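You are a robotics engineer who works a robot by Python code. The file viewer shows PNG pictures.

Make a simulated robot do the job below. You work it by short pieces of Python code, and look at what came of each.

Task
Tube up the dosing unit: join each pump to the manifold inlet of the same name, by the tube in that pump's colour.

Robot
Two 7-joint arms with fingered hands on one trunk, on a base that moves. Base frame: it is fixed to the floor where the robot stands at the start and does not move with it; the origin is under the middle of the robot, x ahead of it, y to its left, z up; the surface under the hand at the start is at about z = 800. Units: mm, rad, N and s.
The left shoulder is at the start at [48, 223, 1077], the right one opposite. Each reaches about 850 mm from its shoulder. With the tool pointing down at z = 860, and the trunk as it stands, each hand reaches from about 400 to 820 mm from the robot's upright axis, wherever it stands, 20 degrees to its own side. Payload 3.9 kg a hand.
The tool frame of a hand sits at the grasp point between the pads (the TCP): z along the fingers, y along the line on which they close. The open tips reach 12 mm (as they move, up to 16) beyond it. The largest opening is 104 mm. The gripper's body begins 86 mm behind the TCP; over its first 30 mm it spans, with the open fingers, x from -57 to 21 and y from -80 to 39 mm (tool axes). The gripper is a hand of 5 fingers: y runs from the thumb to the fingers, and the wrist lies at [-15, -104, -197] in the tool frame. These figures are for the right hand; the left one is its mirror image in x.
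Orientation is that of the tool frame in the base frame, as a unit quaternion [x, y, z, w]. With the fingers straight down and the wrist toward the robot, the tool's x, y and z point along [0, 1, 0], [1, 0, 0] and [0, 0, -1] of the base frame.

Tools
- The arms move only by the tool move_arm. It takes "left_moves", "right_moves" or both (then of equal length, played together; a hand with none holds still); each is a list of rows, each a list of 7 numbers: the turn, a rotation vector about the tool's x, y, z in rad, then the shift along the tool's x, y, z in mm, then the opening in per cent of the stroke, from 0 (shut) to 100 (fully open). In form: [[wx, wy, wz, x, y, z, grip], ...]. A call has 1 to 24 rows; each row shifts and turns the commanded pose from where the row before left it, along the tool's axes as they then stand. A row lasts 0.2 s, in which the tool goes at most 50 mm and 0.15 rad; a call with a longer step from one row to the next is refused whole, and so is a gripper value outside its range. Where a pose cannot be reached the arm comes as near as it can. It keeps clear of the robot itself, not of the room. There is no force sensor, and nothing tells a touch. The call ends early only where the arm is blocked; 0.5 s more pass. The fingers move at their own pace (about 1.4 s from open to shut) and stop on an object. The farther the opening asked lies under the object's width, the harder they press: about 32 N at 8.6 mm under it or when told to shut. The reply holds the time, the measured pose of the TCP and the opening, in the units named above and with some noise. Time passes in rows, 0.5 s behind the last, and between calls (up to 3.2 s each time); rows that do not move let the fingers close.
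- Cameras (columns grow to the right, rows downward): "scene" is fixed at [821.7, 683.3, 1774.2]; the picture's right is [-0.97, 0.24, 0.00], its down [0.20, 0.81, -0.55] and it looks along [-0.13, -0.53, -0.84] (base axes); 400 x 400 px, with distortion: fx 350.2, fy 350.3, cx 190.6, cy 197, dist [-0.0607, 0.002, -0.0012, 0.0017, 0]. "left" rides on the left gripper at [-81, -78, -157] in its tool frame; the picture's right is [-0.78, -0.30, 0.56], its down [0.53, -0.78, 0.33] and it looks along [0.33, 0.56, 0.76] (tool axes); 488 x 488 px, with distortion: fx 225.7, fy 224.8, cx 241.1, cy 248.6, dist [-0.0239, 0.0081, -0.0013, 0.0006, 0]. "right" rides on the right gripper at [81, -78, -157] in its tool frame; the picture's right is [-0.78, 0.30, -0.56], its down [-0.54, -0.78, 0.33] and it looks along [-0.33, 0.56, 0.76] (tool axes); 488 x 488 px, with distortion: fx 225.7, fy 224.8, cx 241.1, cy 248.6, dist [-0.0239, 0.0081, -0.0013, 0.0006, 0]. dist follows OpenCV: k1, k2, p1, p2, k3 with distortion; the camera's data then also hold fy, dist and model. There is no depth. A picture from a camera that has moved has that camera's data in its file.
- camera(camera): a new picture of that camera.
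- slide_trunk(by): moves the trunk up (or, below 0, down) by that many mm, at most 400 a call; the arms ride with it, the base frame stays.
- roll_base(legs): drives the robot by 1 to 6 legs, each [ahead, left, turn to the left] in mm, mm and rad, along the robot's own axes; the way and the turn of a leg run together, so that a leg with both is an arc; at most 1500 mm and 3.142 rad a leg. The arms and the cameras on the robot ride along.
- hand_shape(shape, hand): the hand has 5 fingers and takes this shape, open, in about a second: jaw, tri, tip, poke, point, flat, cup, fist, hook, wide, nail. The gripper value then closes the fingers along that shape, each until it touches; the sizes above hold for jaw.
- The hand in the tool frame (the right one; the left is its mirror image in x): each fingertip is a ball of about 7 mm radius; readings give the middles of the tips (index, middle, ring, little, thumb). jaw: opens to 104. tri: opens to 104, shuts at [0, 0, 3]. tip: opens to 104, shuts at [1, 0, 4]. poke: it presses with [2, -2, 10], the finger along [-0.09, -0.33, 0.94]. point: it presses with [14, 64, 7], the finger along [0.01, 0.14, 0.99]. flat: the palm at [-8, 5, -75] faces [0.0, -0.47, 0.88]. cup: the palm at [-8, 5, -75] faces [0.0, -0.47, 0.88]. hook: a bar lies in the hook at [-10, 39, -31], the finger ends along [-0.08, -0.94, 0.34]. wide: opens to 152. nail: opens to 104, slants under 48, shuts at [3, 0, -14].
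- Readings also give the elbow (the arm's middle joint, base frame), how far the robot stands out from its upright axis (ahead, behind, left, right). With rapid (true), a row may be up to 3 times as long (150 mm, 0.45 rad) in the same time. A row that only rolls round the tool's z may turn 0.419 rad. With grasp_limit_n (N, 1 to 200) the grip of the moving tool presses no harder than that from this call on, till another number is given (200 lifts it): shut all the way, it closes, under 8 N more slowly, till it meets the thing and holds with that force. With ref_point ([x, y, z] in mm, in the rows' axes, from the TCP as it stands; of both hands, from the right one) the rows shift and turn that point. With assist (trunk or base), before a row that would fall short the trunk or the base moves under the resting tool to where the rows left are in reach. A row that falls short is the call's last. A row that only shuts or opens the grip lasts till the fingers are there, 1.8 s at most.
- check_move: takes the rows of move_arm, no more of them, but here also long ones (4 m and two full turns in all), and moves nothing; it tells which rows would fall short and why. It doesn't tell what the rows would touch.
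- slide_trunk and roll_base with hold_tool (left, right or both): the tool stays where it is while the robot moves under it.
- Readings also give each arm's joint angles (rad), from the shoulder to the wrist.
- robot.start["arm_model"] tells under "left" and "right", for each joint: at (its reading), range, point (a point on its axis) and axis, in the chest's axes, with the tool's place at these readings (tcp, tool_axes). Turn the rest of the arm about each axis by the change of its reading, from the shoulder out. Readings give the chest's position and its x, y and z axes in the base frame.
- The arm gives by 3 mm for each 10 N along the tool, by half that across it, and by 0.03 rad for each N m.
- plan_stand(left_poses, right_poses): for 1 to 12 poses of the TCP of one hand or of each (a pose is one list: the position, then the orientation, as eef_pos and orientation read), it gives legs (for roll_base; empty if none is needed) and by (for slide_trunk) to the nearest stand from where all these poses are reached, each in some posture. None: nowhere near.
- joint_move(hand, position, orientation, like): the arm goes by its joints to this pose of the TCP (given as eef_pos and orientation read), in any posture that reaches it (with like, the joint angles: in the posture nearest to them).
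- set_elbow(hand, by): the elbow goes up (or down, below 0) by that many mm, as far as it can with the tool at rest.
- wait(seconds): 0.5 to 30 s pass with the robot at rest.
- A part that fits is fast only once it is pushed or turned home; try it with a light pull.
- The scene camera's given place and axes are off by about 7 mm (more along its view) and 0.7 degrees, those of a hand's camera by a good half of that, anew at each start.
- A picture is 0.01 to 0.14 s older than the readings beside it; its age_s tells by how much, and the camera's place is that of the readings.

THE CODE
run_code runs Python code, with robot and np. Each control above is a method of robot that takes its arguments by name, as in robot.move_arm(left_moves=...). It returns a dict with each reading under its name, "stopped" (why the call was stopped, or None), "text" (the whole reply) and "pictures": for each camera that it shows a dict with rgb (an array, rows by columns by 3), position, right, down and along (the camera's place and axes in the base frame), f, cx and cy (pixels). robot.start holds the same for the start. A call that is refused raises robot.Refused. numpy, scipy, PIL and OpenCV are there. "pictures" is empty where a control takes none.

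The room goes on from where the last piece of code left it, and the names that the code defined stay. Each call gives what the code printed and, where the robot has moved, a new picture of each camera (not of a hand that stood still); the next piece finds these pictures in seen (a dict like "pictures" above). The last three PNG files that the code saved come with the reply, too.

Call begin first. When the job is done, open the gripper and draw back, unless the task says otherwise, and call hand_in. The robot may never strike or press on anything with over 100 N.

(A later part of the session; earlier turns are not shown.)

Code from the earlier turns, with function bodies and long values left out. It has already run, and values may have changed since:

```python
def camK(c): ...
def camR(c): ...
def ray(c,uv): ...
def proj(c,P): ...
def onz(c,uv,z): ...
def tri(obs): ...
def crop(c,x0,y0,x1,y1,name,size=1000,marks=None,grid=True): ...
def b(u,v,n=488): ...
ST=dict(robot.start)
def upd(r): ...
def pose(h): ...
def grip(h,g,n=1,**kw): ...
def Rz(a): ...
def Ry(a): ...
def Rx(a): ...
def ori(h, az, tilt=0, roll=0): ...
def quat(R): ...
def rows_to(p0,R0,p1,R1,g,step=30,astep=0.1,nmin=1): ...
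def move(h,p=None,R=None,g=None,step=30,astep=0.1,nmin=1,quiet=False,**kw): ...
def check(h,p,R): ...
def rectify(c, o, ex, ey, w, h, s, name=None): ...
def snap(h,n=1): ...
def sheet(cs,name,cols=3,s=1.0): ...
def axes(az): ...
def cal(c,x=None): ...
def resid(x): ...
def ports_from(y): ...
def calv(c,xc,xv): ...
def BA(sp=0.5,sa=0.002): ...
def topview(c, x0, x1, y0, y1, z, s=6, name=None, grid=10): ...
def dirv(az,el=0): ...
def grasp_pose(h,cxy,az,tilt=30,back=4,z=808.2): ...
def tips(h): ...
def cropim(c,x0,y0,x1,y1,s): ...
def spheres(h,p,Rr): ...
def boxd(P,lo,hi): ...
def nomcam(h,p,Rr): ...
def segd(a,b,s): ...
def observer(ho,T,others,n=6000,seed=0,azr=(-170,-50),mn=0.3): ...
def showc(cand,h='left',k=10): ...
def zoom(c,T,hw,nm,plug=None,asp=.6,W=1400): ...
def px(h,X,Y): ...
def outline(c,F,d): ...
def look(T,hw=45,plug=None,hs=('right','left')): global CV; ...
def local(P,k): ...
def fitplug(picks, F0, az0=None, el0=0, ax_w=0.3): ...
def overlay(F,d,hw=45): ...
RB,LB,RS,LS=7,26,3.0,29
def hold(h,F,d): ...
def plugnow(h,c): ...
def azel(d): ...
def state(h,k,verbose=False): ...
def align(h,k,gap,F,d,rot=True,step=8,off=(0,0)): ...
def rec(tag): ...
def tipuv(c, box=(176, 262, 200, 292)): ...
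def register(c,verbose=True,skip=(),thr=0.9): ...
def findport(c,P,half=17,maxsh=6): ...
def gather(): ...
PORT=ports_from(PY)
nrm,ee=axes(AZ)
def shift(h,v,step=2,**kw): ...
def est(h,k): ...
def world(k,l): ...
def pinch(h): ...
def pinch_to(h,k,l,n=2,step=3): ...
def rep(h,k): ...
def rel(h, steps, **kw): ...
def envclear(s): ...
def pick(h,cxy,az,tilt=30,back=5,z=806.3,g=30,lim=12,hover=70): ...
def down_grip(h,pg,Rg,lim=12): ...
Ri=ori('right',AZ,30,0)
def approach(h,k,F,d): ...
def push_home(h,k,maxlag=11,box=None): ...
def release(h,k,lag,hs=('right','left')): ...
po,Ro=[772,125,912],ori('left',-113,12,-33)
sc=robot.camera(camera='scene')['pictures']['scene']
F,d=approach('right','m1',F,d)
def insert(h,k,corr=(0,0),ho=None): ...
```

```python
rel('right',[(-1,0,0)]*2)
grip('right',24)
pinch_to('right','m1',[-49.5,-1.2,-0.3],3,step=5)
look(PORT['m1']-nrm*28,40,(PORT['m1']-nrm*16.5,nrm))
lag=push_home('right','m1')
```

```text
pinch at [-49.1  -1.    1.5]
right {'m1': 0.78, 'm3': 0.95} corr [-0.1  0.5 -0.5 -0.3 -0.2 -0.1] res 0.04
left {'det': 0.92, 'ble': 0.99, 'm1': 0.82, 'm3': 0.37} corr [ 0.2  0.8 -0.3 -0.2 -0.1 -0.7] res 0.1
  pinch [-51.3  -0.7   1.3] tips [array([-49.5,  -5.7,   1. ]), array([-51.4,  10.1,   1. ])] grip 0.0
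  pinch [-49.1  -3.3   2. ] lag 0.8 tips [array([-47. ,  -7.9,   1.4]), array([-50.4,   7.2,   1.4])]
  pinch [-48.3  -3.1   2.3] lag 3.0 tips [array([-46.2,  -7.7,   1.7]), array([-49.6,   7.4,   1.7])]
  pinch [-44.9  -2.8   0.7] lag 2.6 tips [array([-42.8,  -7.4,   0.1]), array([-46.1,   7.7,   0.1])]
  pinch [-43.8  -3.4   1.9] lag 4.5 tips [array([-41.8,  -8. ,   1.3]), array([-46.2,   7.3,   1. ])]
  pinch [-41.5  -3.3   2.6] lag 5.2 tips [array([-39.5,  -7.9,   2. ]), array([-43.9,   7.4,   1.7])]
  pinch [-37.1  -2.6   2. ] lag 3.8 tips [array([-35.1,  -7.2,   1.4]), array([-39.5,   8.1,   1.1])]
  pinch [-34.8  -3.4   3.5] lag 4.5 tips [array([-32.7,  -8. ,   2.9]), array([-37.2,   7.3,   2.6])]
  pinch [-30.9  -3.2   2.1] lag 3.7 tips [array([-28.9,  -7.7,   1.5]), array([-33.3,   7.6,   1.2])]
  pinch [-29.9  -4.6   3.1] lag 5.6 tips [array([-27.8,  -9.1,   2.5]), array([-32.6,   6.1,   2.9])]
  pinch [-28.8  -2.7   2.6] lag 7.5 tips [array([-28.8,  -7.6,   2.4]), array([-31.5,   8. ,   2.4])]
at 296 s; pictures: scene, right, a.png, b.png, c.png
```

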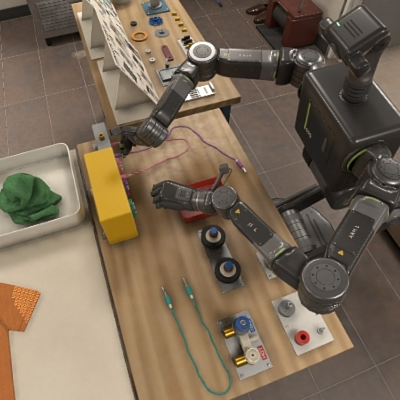

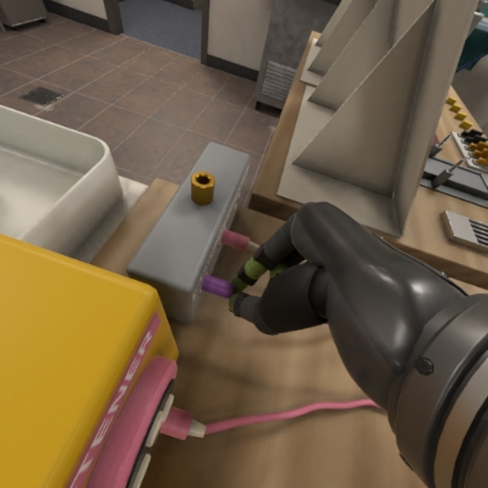

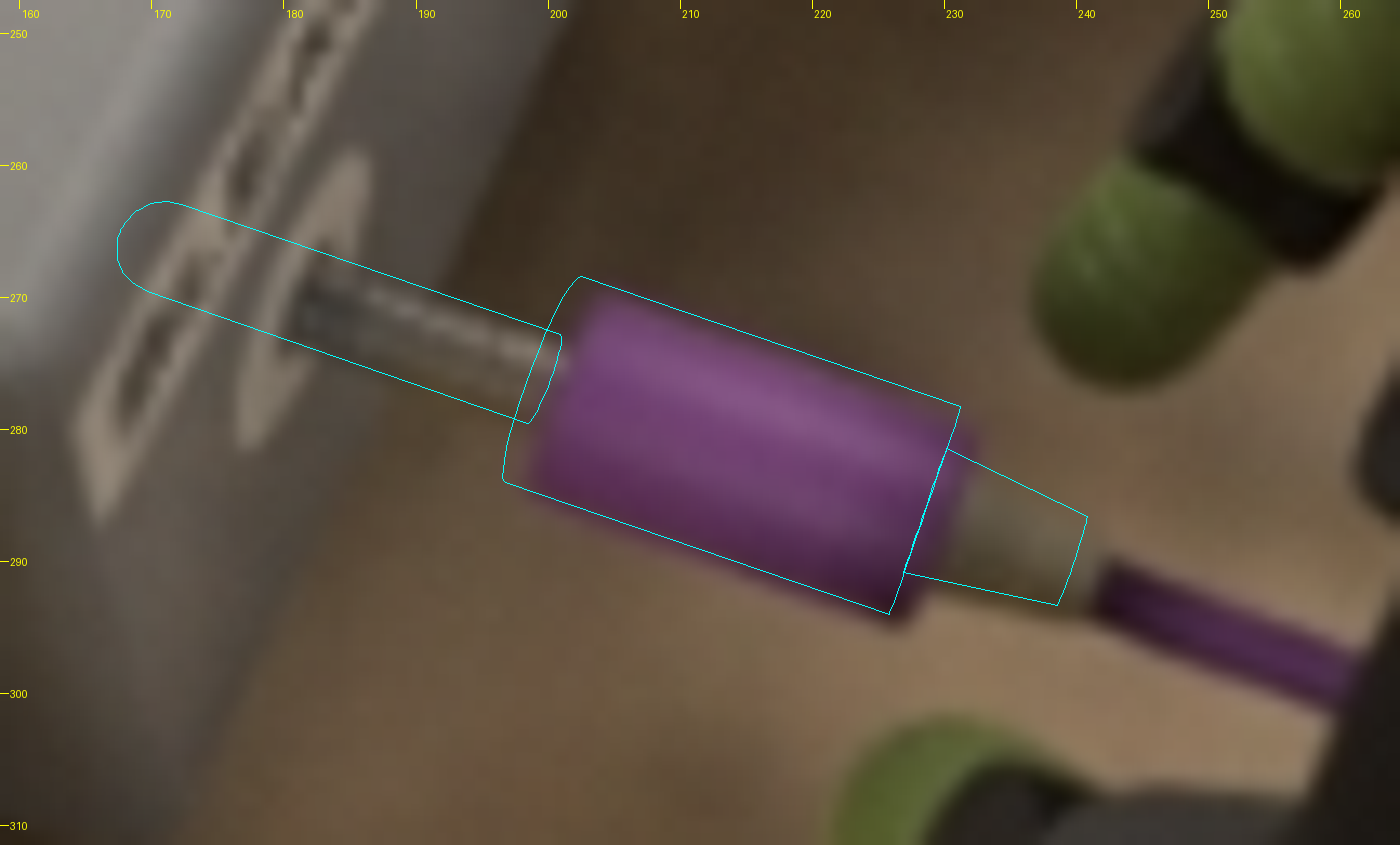

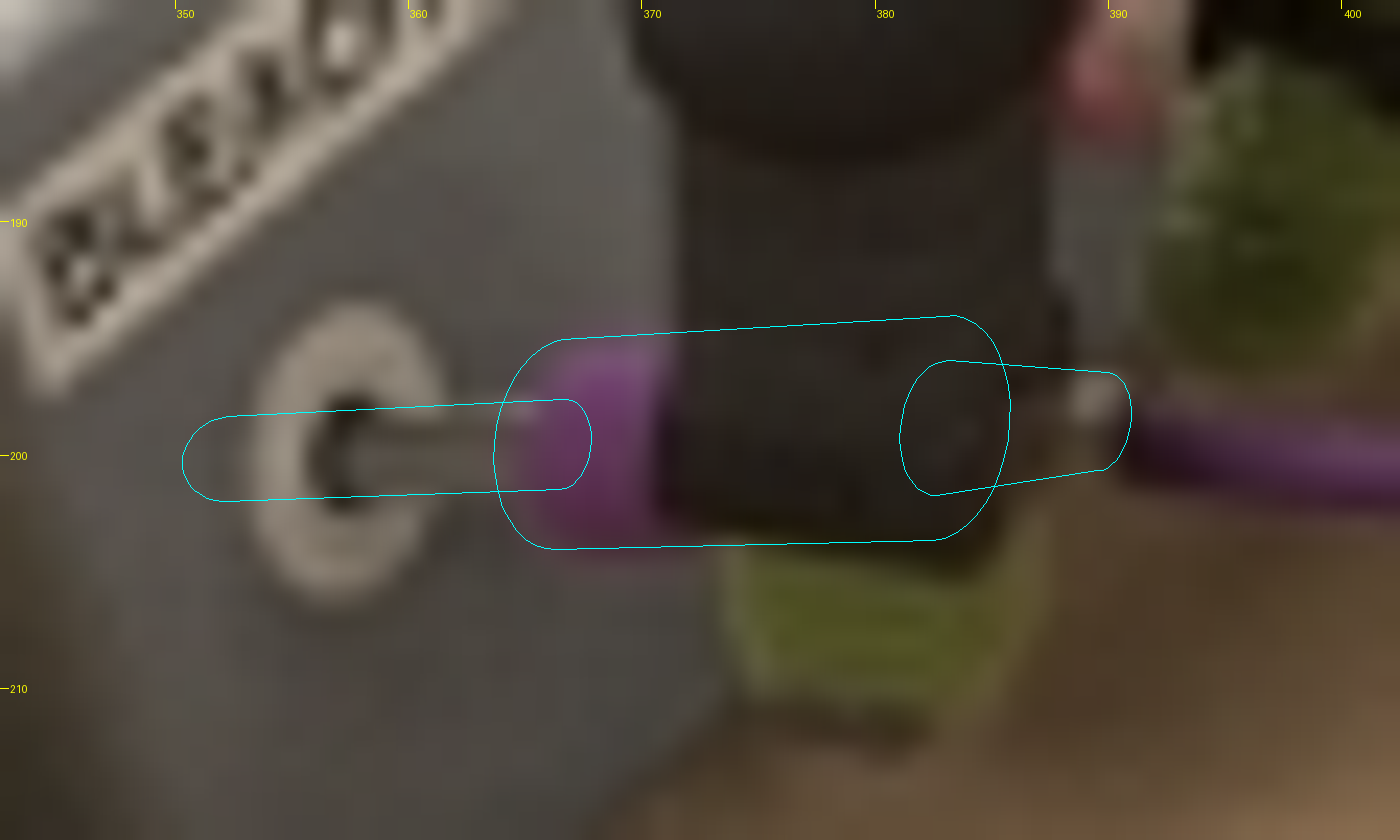

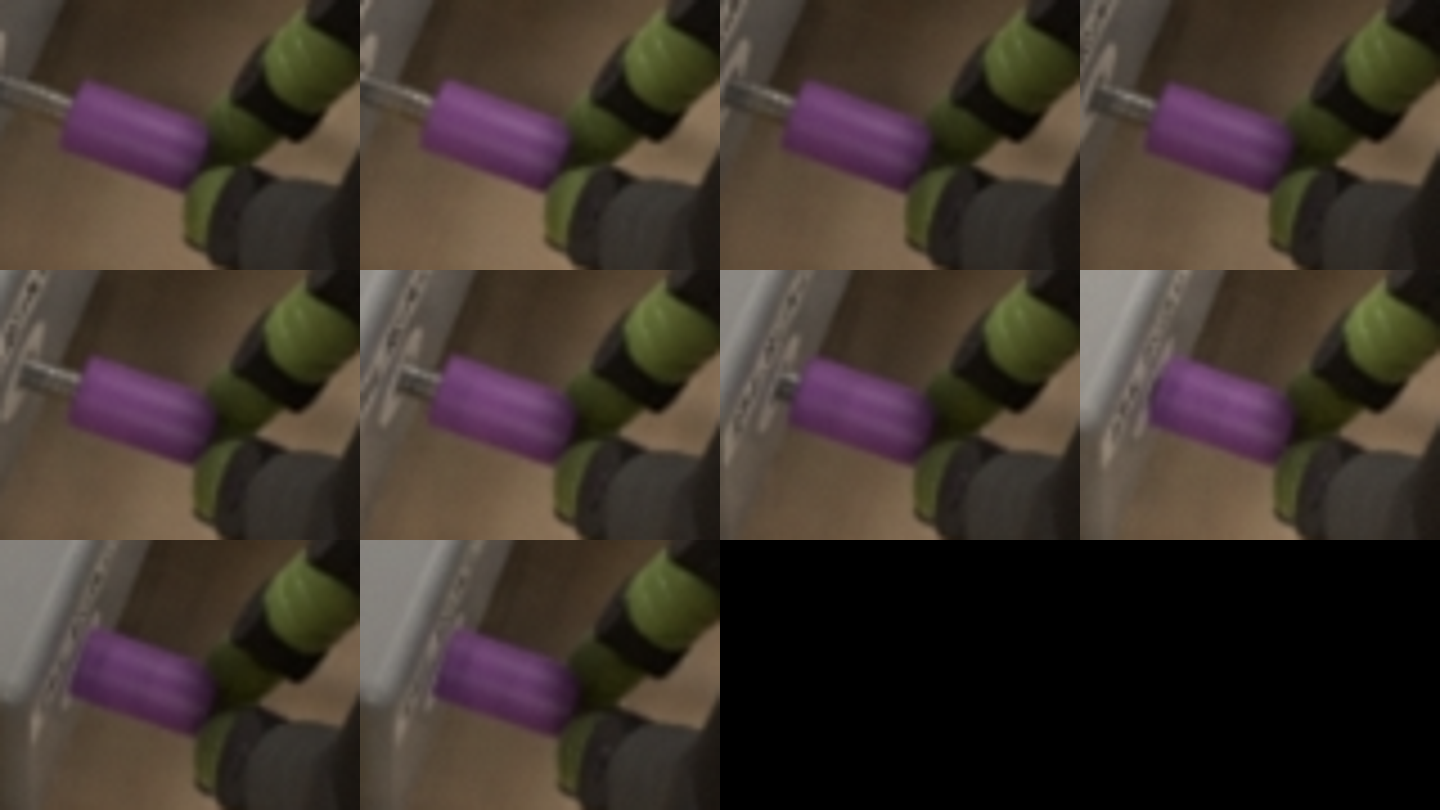

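```python
release('right','m1',lag)
```

```text
pinch [-30.7  -3.6   2.3] tips [array([-27.7,  -8. ,   1.9]), array([-32.7,   6.2,   0.8])] grip 0.0
  pinch [-31.7  -2.2   1.8] tips [array([-29.8,  -6.5,   0.8]), array([-33.3,   8.9,   0.3])] grip 0.0
  moved(ahead,left,up) [-24.4   1.   30.6] turn [ 0.14  0.   -0.09] grip 25.6
right {'m3': 0.95} corr [-0.2 -0.3  0.2  0.1  0.   0.2] res 0.02
left {'det': 0.92, 'ble': 0.99, 'm3': 0.6} corr [ 0.   0.3 -0.5 -0.2 -0.3 -0.4] res 0.08
at 303 s; pictures: scene, right, a.png, b.png
```

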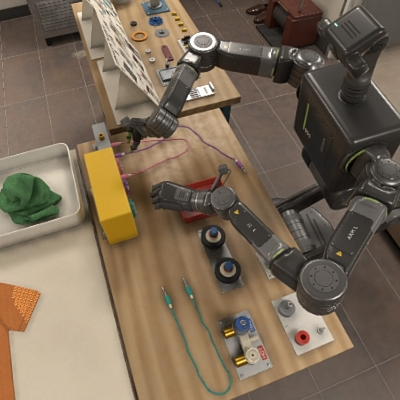

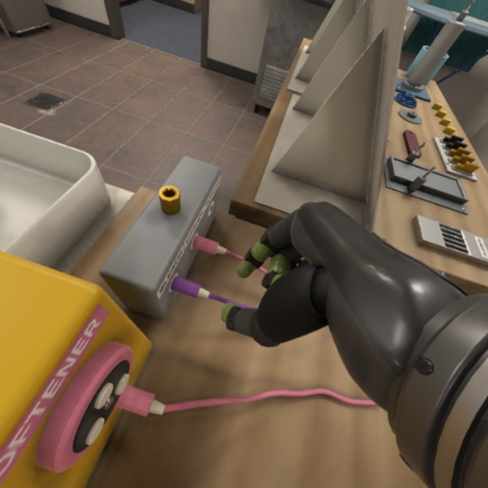

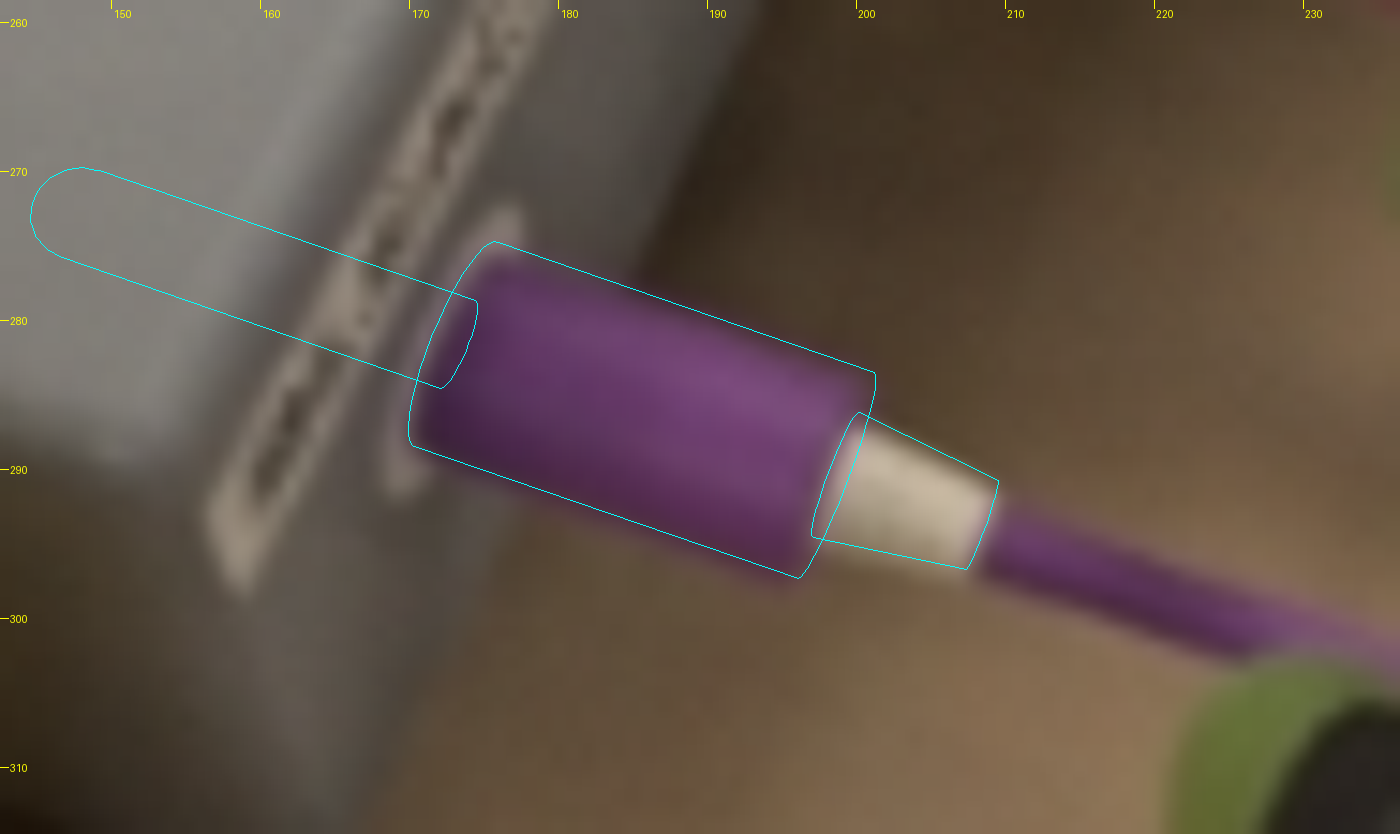

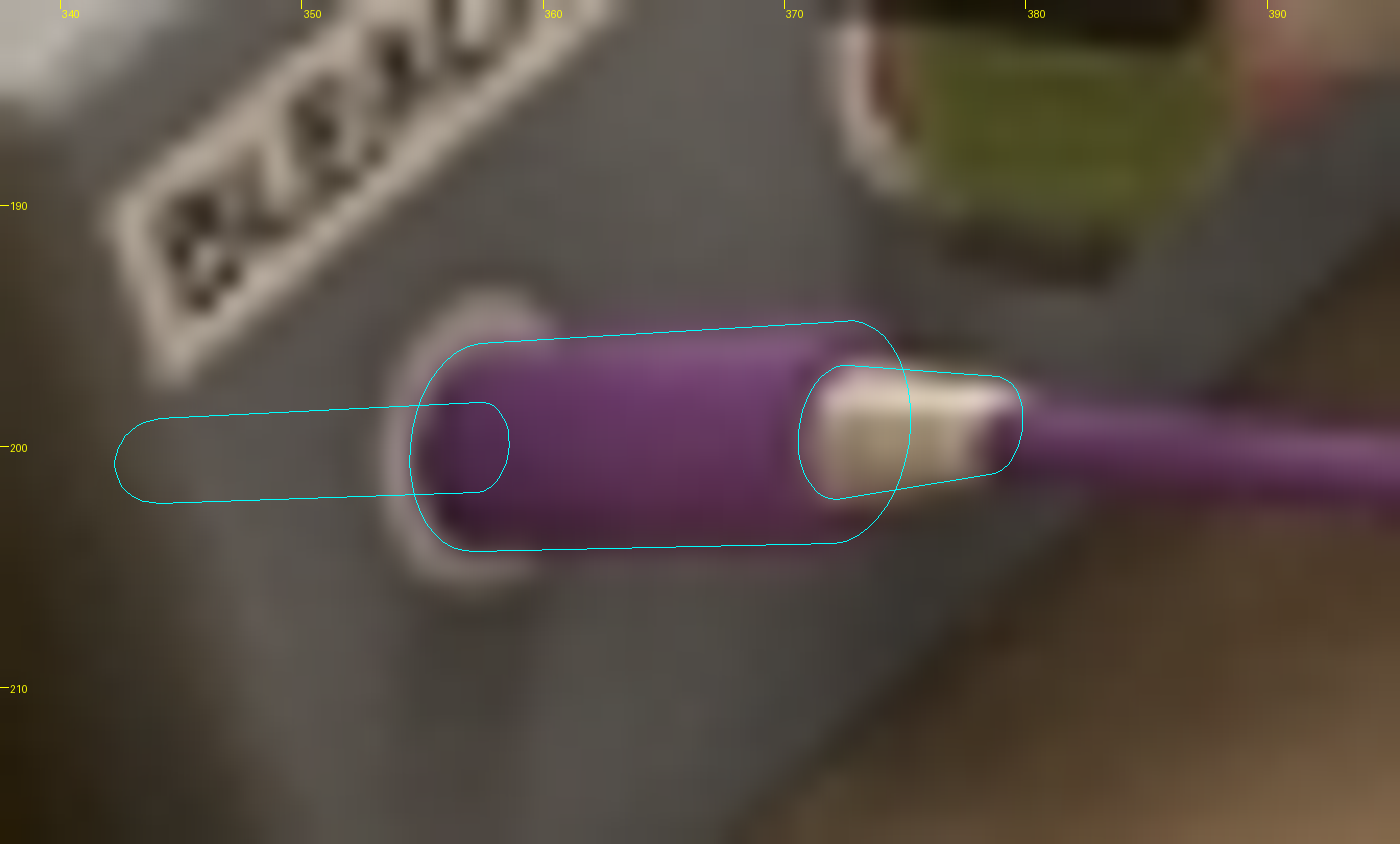

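```python
move('left',[765,200,960],ori('left',-110,12,-30))
shift('right',-nrm*30+[0,0,50],step=20)
move('left',[745,330,1010],ori('left',-100,15,-15))
move('right',[700,-90,990],ori('right',65,30,0))
r=upd(robot.roll_base(legs=[[-200,0,0]]));print(ST['robot x, y, heading'],pose('right')[0],pose('left')[0])
move('right',[500,-70,910],ori('right',100,30,0));print(ST['right_elbow'])
cr=cal(snap('right'))
topview(cr,410,560,-110,50,806.3,6,'a.png');
```

```text
left at [765.3 200.1 960.8] err [0.3 0.1 0.8] ang 0.46 grip 29.2
  moved(ahead,left,up) [-29.3  -1.4  49. ] turn [0. 0. 0.] grip 25.6
left at [ 745.1  330.5 1011.5] err [0.1 0.5 1.5] ang 0.31 grip 29.2
right at [699.3 -91.1 990. ] err [-0.7 -1.1  0. ] ang 0.5 grip 25.6
[-6.4, 98.5, 0.006] [501.1 -90.8 990.6] [ 546.4  329.5 1012.9]
right at [498.7 -69.6 909.3] err [-1.3  0.4 -0.7] ang 0.46 grip 25.6
[201.5, -412.9, 1083.8]
at 314 s; pictures: scene, right, left, a.png
```

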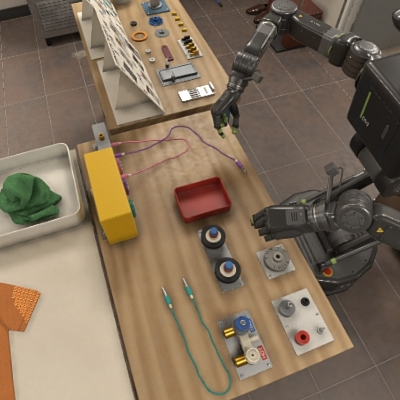

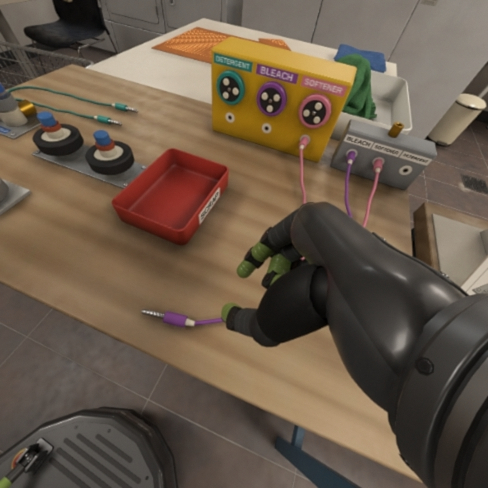

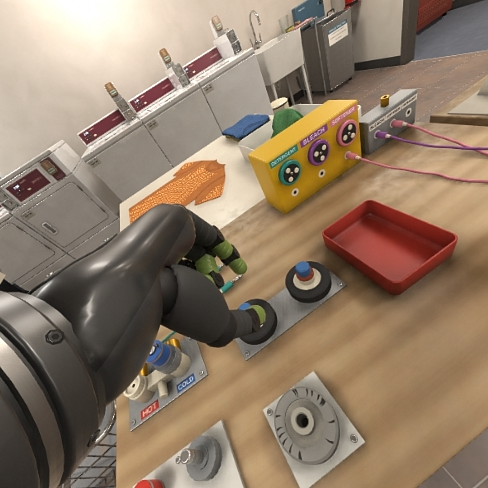

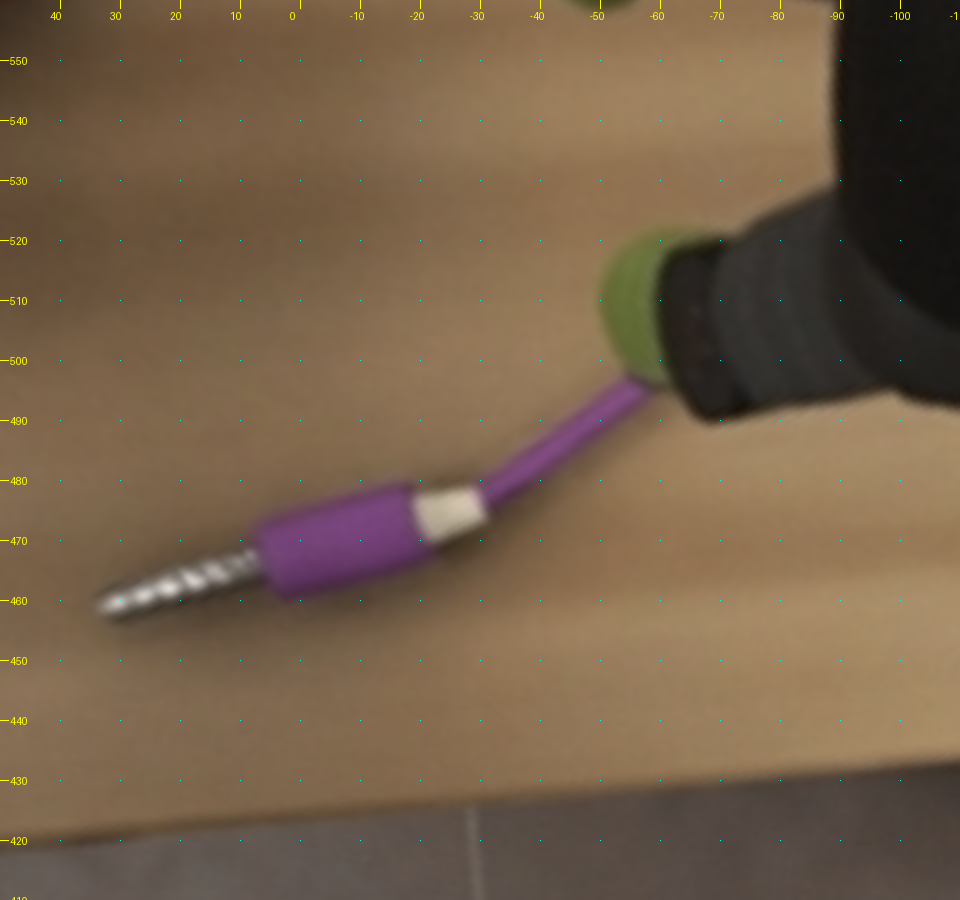

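```python
pg,Rg=pick('right',(469.8,-7.7),105.3,z=807.5)
cr=cal(snap('right'))
F=np.array([469.8,-7.7,806.3])+dirv(105.3)*13
zoom(cr,F,45,'a.png',(F,dirv(105.3)))
```

```text
right at [472.6 -14.3 879.6] err [ 0.931  0.232 -0.508] ang 0.28 grip 30.8
right at [472.  -13.6 829. ] err [0.331 0.932 0.892] ang 0.17 grip 30.8
right at [469.9 -13.6 818.1] err [-1.769  0.932  0.992] ang 0.42 grip 30.8
at 317 s; pictures: scene, right, a.png
```

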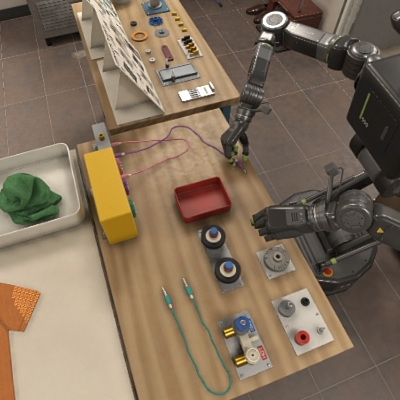

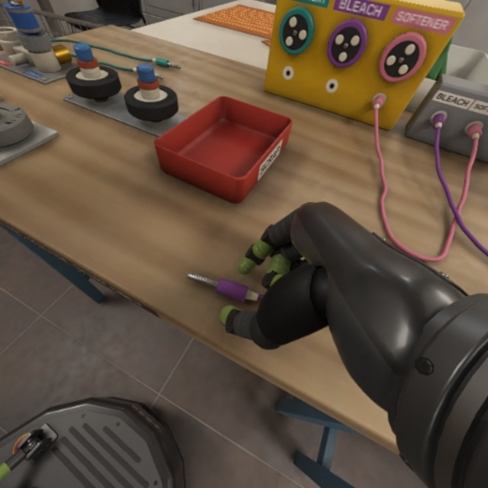

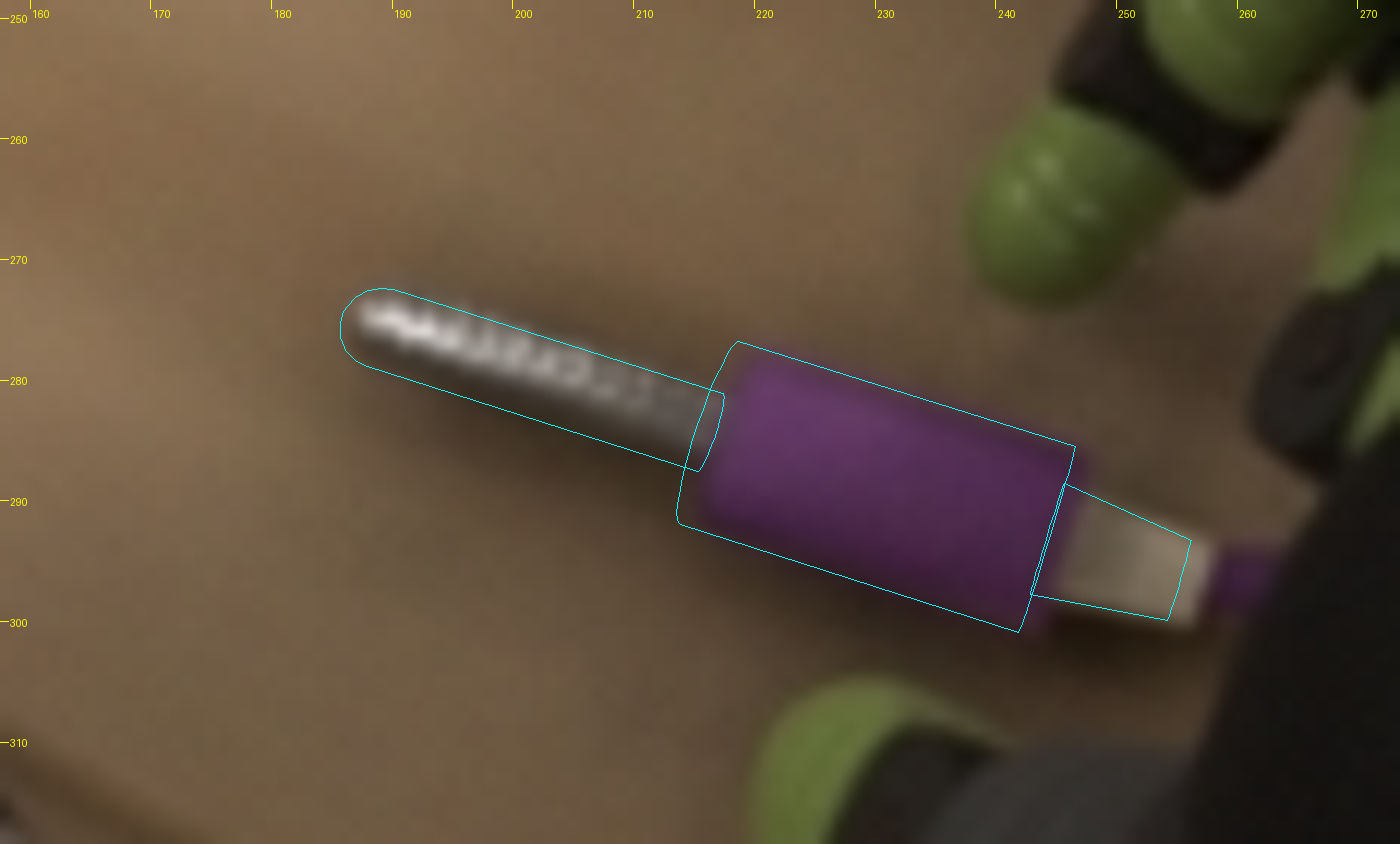

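```python
pg=pg-dirv(105.3)*0.5
down_grip('right',pg,Rg)
ims=[cropim(snap('right'),175,255,275,320,7)]
shift('right',[0,0,60],step=8)
ims.append(cropim(snap('right'),175,255,275,320,7))
move('right',[545,-20,895],ori('right',55,30,0),step=12,astep=.07)
ims.append(cropim(snap('right'),175,255,275,320,7))
print(ST['right_fingertips'][0],ST['right_fingertips'][4],ST['right_elbow'])
sheet(ims,'a.png',2)
```

```text
right at [472.5 -16.2 812.4] err [ 0.699 -1.186  2.292] ang 0.29 grip 31.7
  tips z [809.5 810.3]
  tips z [808.1 809. ] grip 8.6 [1.3, 8.7, 3.9] [1.9, -12.9, 3.0]
  moved(ahead,left,up) [ 0.5 -0.5 57.9] turn [-0.11  0.04  0.09] grip 7.3
right at [544.3 -19.7 894.8] err [-0.7  0.3 -0.2] ang 0.37 grip 7.2
[0.5, 9.9, 3.4] [1.2, -13.5, 2.5] [294.0, -336.6, 1072.1]
at 326 s; pictures: scene, right, a.png
```

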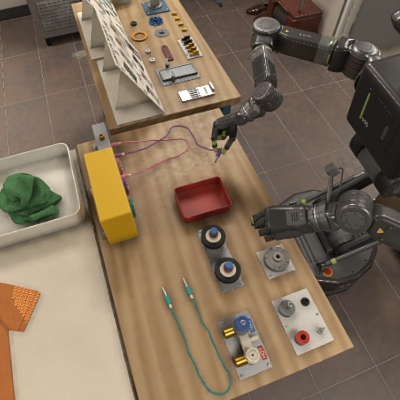

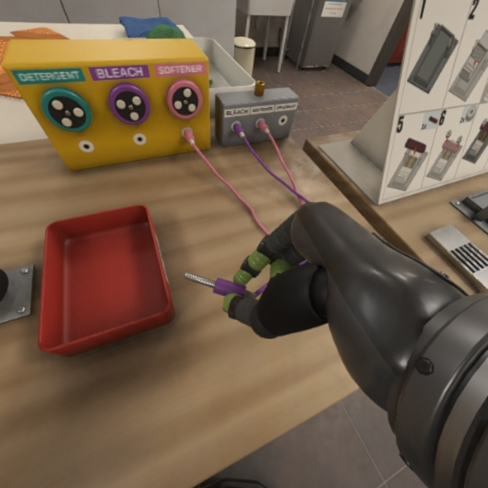

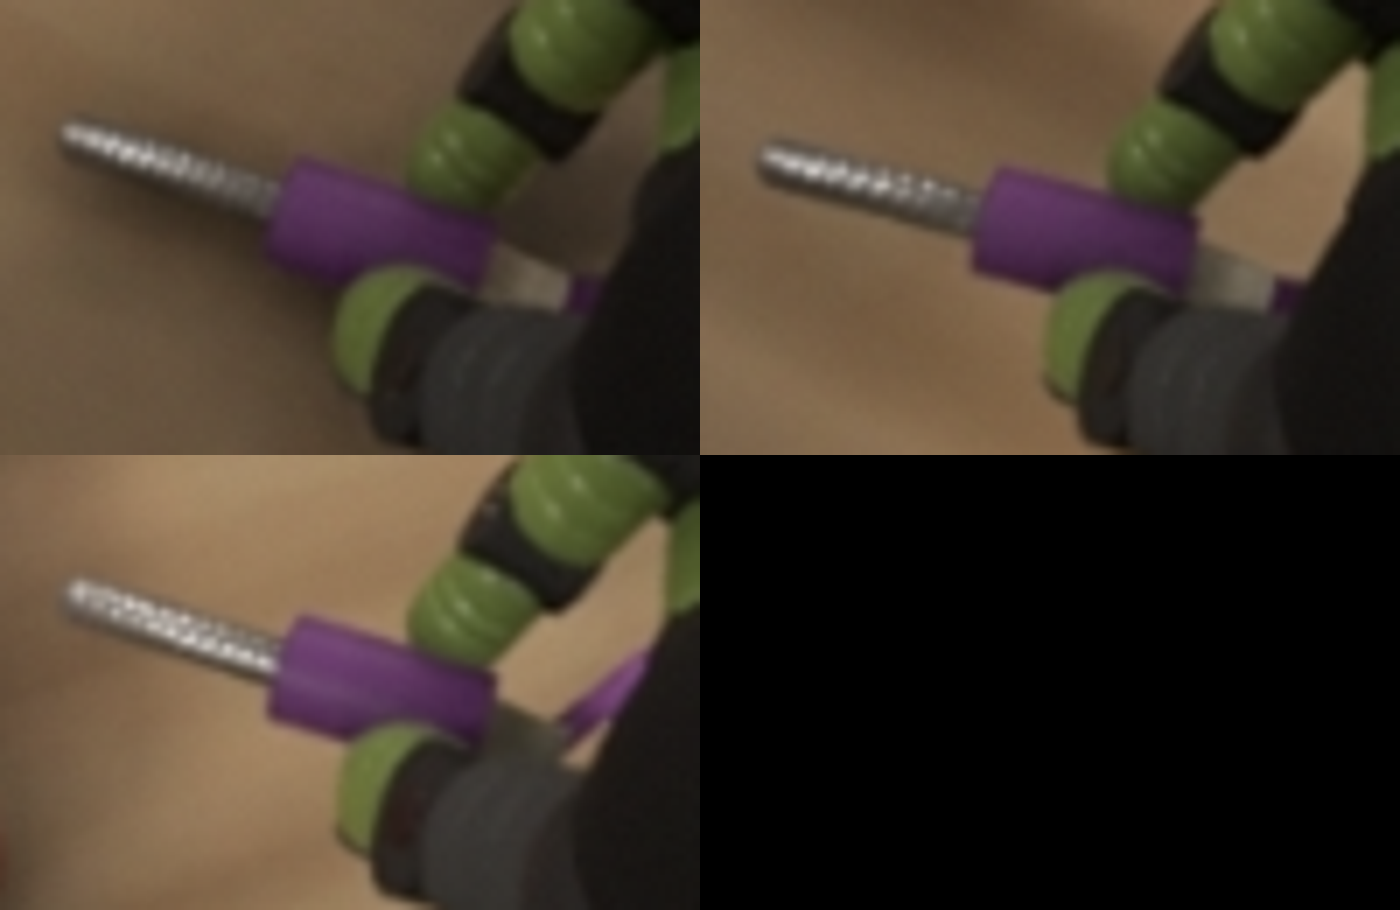

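```python
r=upd(robot.roll_base(legs=[[200,0,0]]));print(ST['robot x, y, heading'],pose('right')[0],pose('left')[0])
print(check('right',world('ble',[-25,0,3]),Ri)[:100])
move('right',world('ble',[-105,-10,30]),Ri,step=12,astep=.06)
move('right',world('ble',[-98,0,12]),Ri,step=8,astep=.06);print(ST['right_elbow'])
po,Ro=[770,290,925],ori('left',-113,12,-30)
print(envclear(spheres('left',np.array(po),Ro)))
move('left',po,Ro);print(ST['left_elbow'])
look(pose('right')[0]+nrm*14,45)
```

```text
[196.7, 98.1, 0.003] [746.2 -19.1 895.3] [ 746.4  331.1 1012.1]
every row is in reach
right fingertips at the last pose, as now bent (base frame): [[849.0, 39.0, 84
right at [767.2  32.  871.9] err [ 0.71  -0.509  0.538] ang 0.35 grip 5.7
right at [772.2  43.  852. ] err [-0.364 -0.097 -1.362] ang 0.54 grip 7.5
[569.6, -146.6, 1099.4]
58.2833073203377
left at [768.8 288.  924.1] err [-1.2 -2.  -0.9] ang 0.35 grip 29.2
[399.3, 609.1, 1093.5]
right {'det': 0.99, 'ble': 0.99, 'm3': 0.95} corr [ 0.4 -0.3  0.  -1.8 -0.1  2.4] res 0.09
left {'det': 0.99, 'ble': 0.98, 'm3': 0.42} corr [-0.5  0.1 -0.9 -0.8 -0.7  0.4] res 0.09
at 336 s; pictures: scene, right, left, a.png, b.png
```

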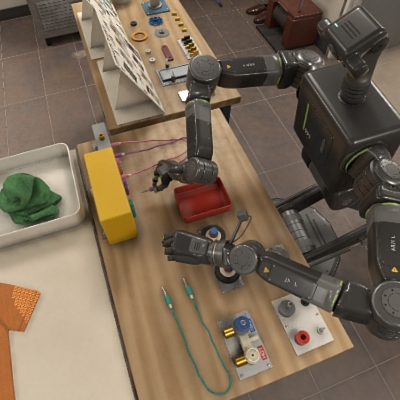

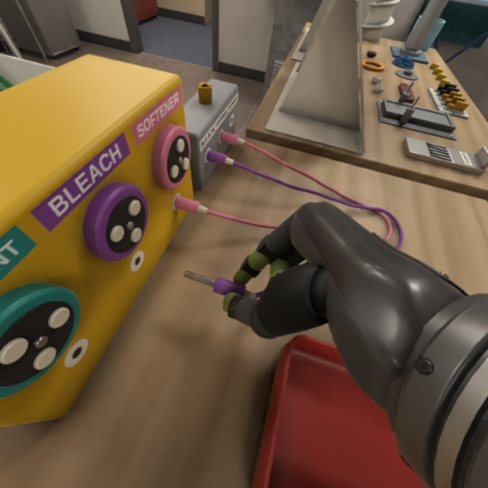

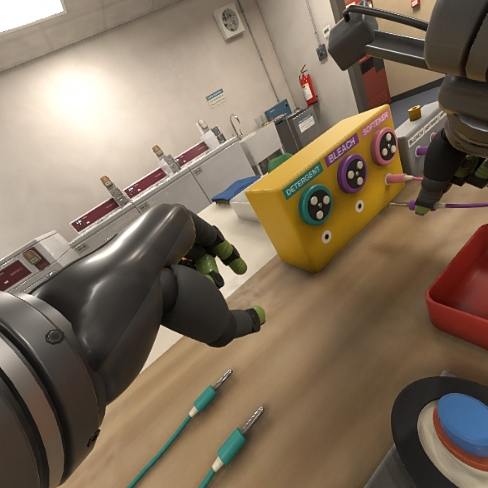

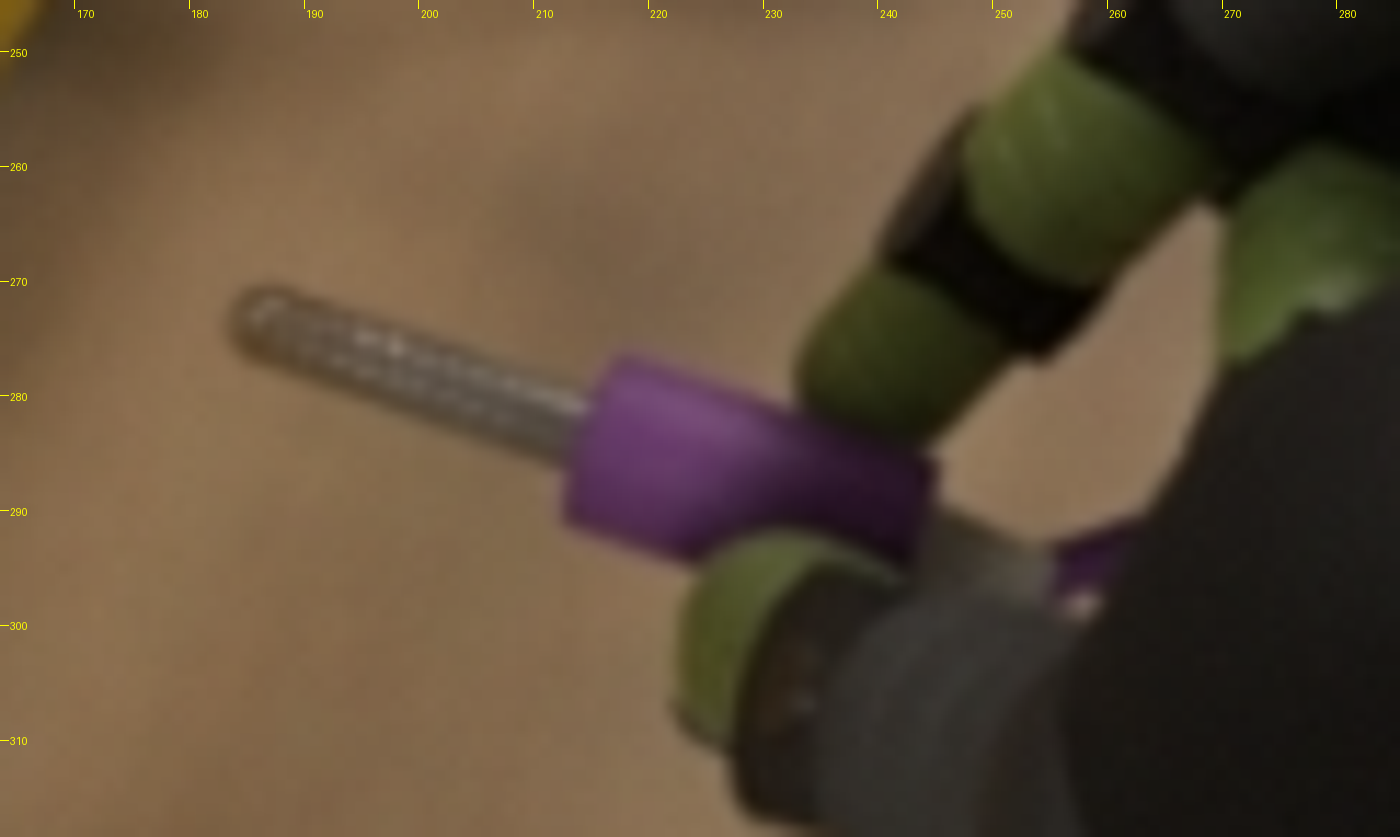

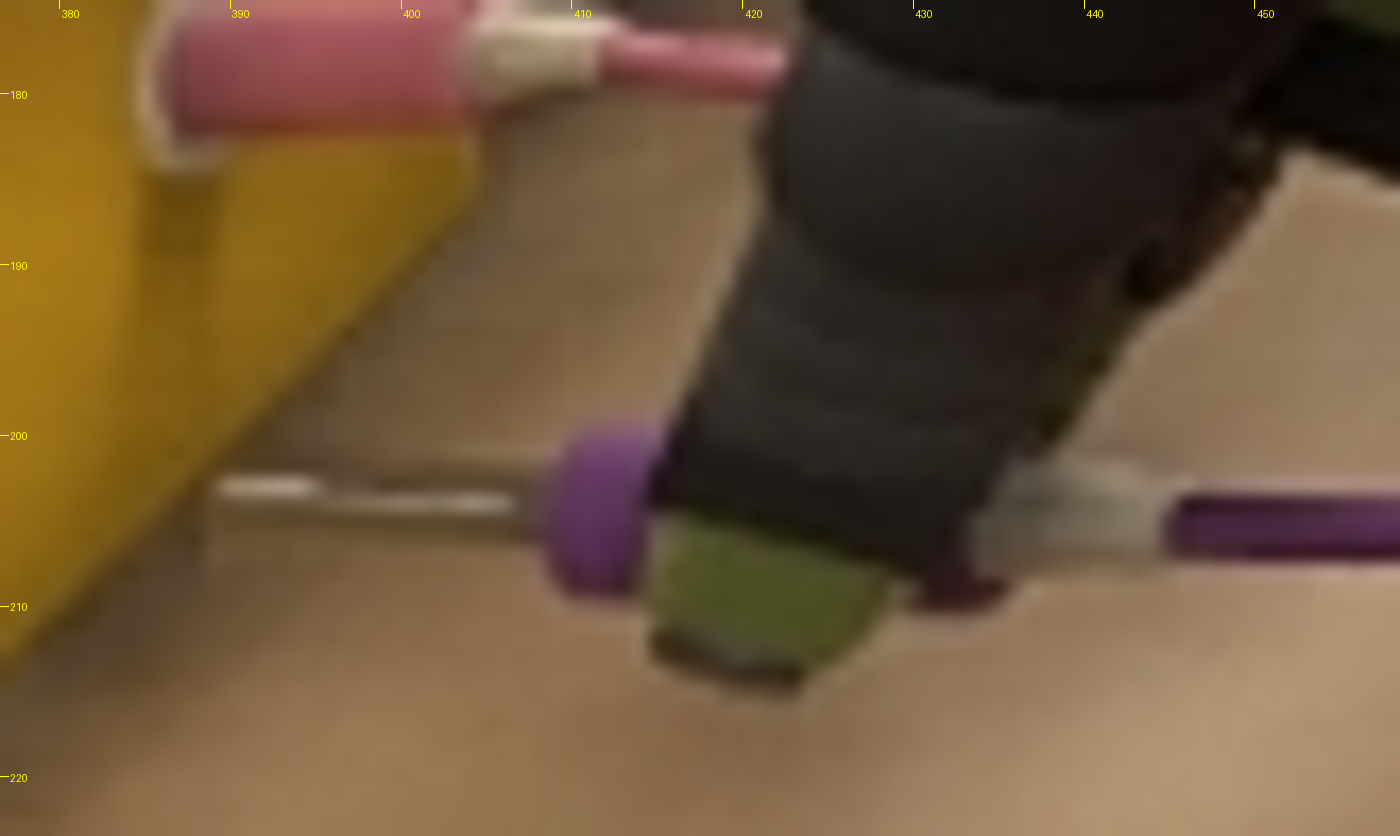

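```python
F,d=fitplug({'right':[(26,266,324),(0,585,438),(-26,922,545)],'left':[(26,232,493),(0,585,507),(-26,985,520),(-36,1180,527)]},pose('right')[0])
print('tip',local(F+d*LS,'ble'));hold('right',F,d)
F,d=approach('right','ble',F,d)
look(F,45,(F,d))
```

```text
fit [794.855  45.481 846.388   4.598   0.968] res [-0.06 -0.21 -0.06  0.33  0.14 -0.15 -0.09  0.01 -0.03  0.07 -0.15 -0.02  0.21 -0.02]
tip [-46.59    0.093   5.516]
right {'det': 0.95, 'ble': 0.97, 'm3': 0.91} corr [-1.7 -0.6 -1.5  0.4 -0.5  1.3] res 0.1
  tip(ahead,left,up) [-27.77   0.15   0.41] az/el [5.08 0.42] grip 6.8 corr [-1.7 -0.6 -1.5]
right {'det': 0.91, 'ble': 0.96, 'm3': 0.89} corr [-0.6  0.7 -0.5 -0.5 -0.2  1.2] res 0.17
  tip(ahead,left,up) [-14.65  -0.67  -0.21] az/el [5.04 0.32] grip 7.9 corr [-0.6  0.7 -0.5]
right {'det': 0.64, 'ble': 0.92, 'm3': 0.9} corr [ 0.2 -1.   0.4  0.   0.1  0.3] res 0.05
  tip(ahead,left,up) [-7.48  0.45  0.95] az/el [5.07 0.32] grip 7.9 corr [ 0.2 -1.   0.4]
right no ports {'det': np.float64(0.46), 'ble': np.float64(0.84), 'm3': np.float64(0.79)}
  tip(ahead,left,up) [-2.4  -0.02 -1.21] az/el [5.07 0.43] grip 7.9 corr [0. 0. 0.]
right no ports {'det': np.float64(0.46), 'ble': np.float64(0.84), 'm3': np.float64(0.79)}
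left {'det': 0.99, 'ble': 0.93, 'm3': 0.34} corr [-0.8 -0.4 -0.5 -0.3 -0.6  1.1] res 0.04
at 340 s; pictures: scene, right, a.png, b.png
```

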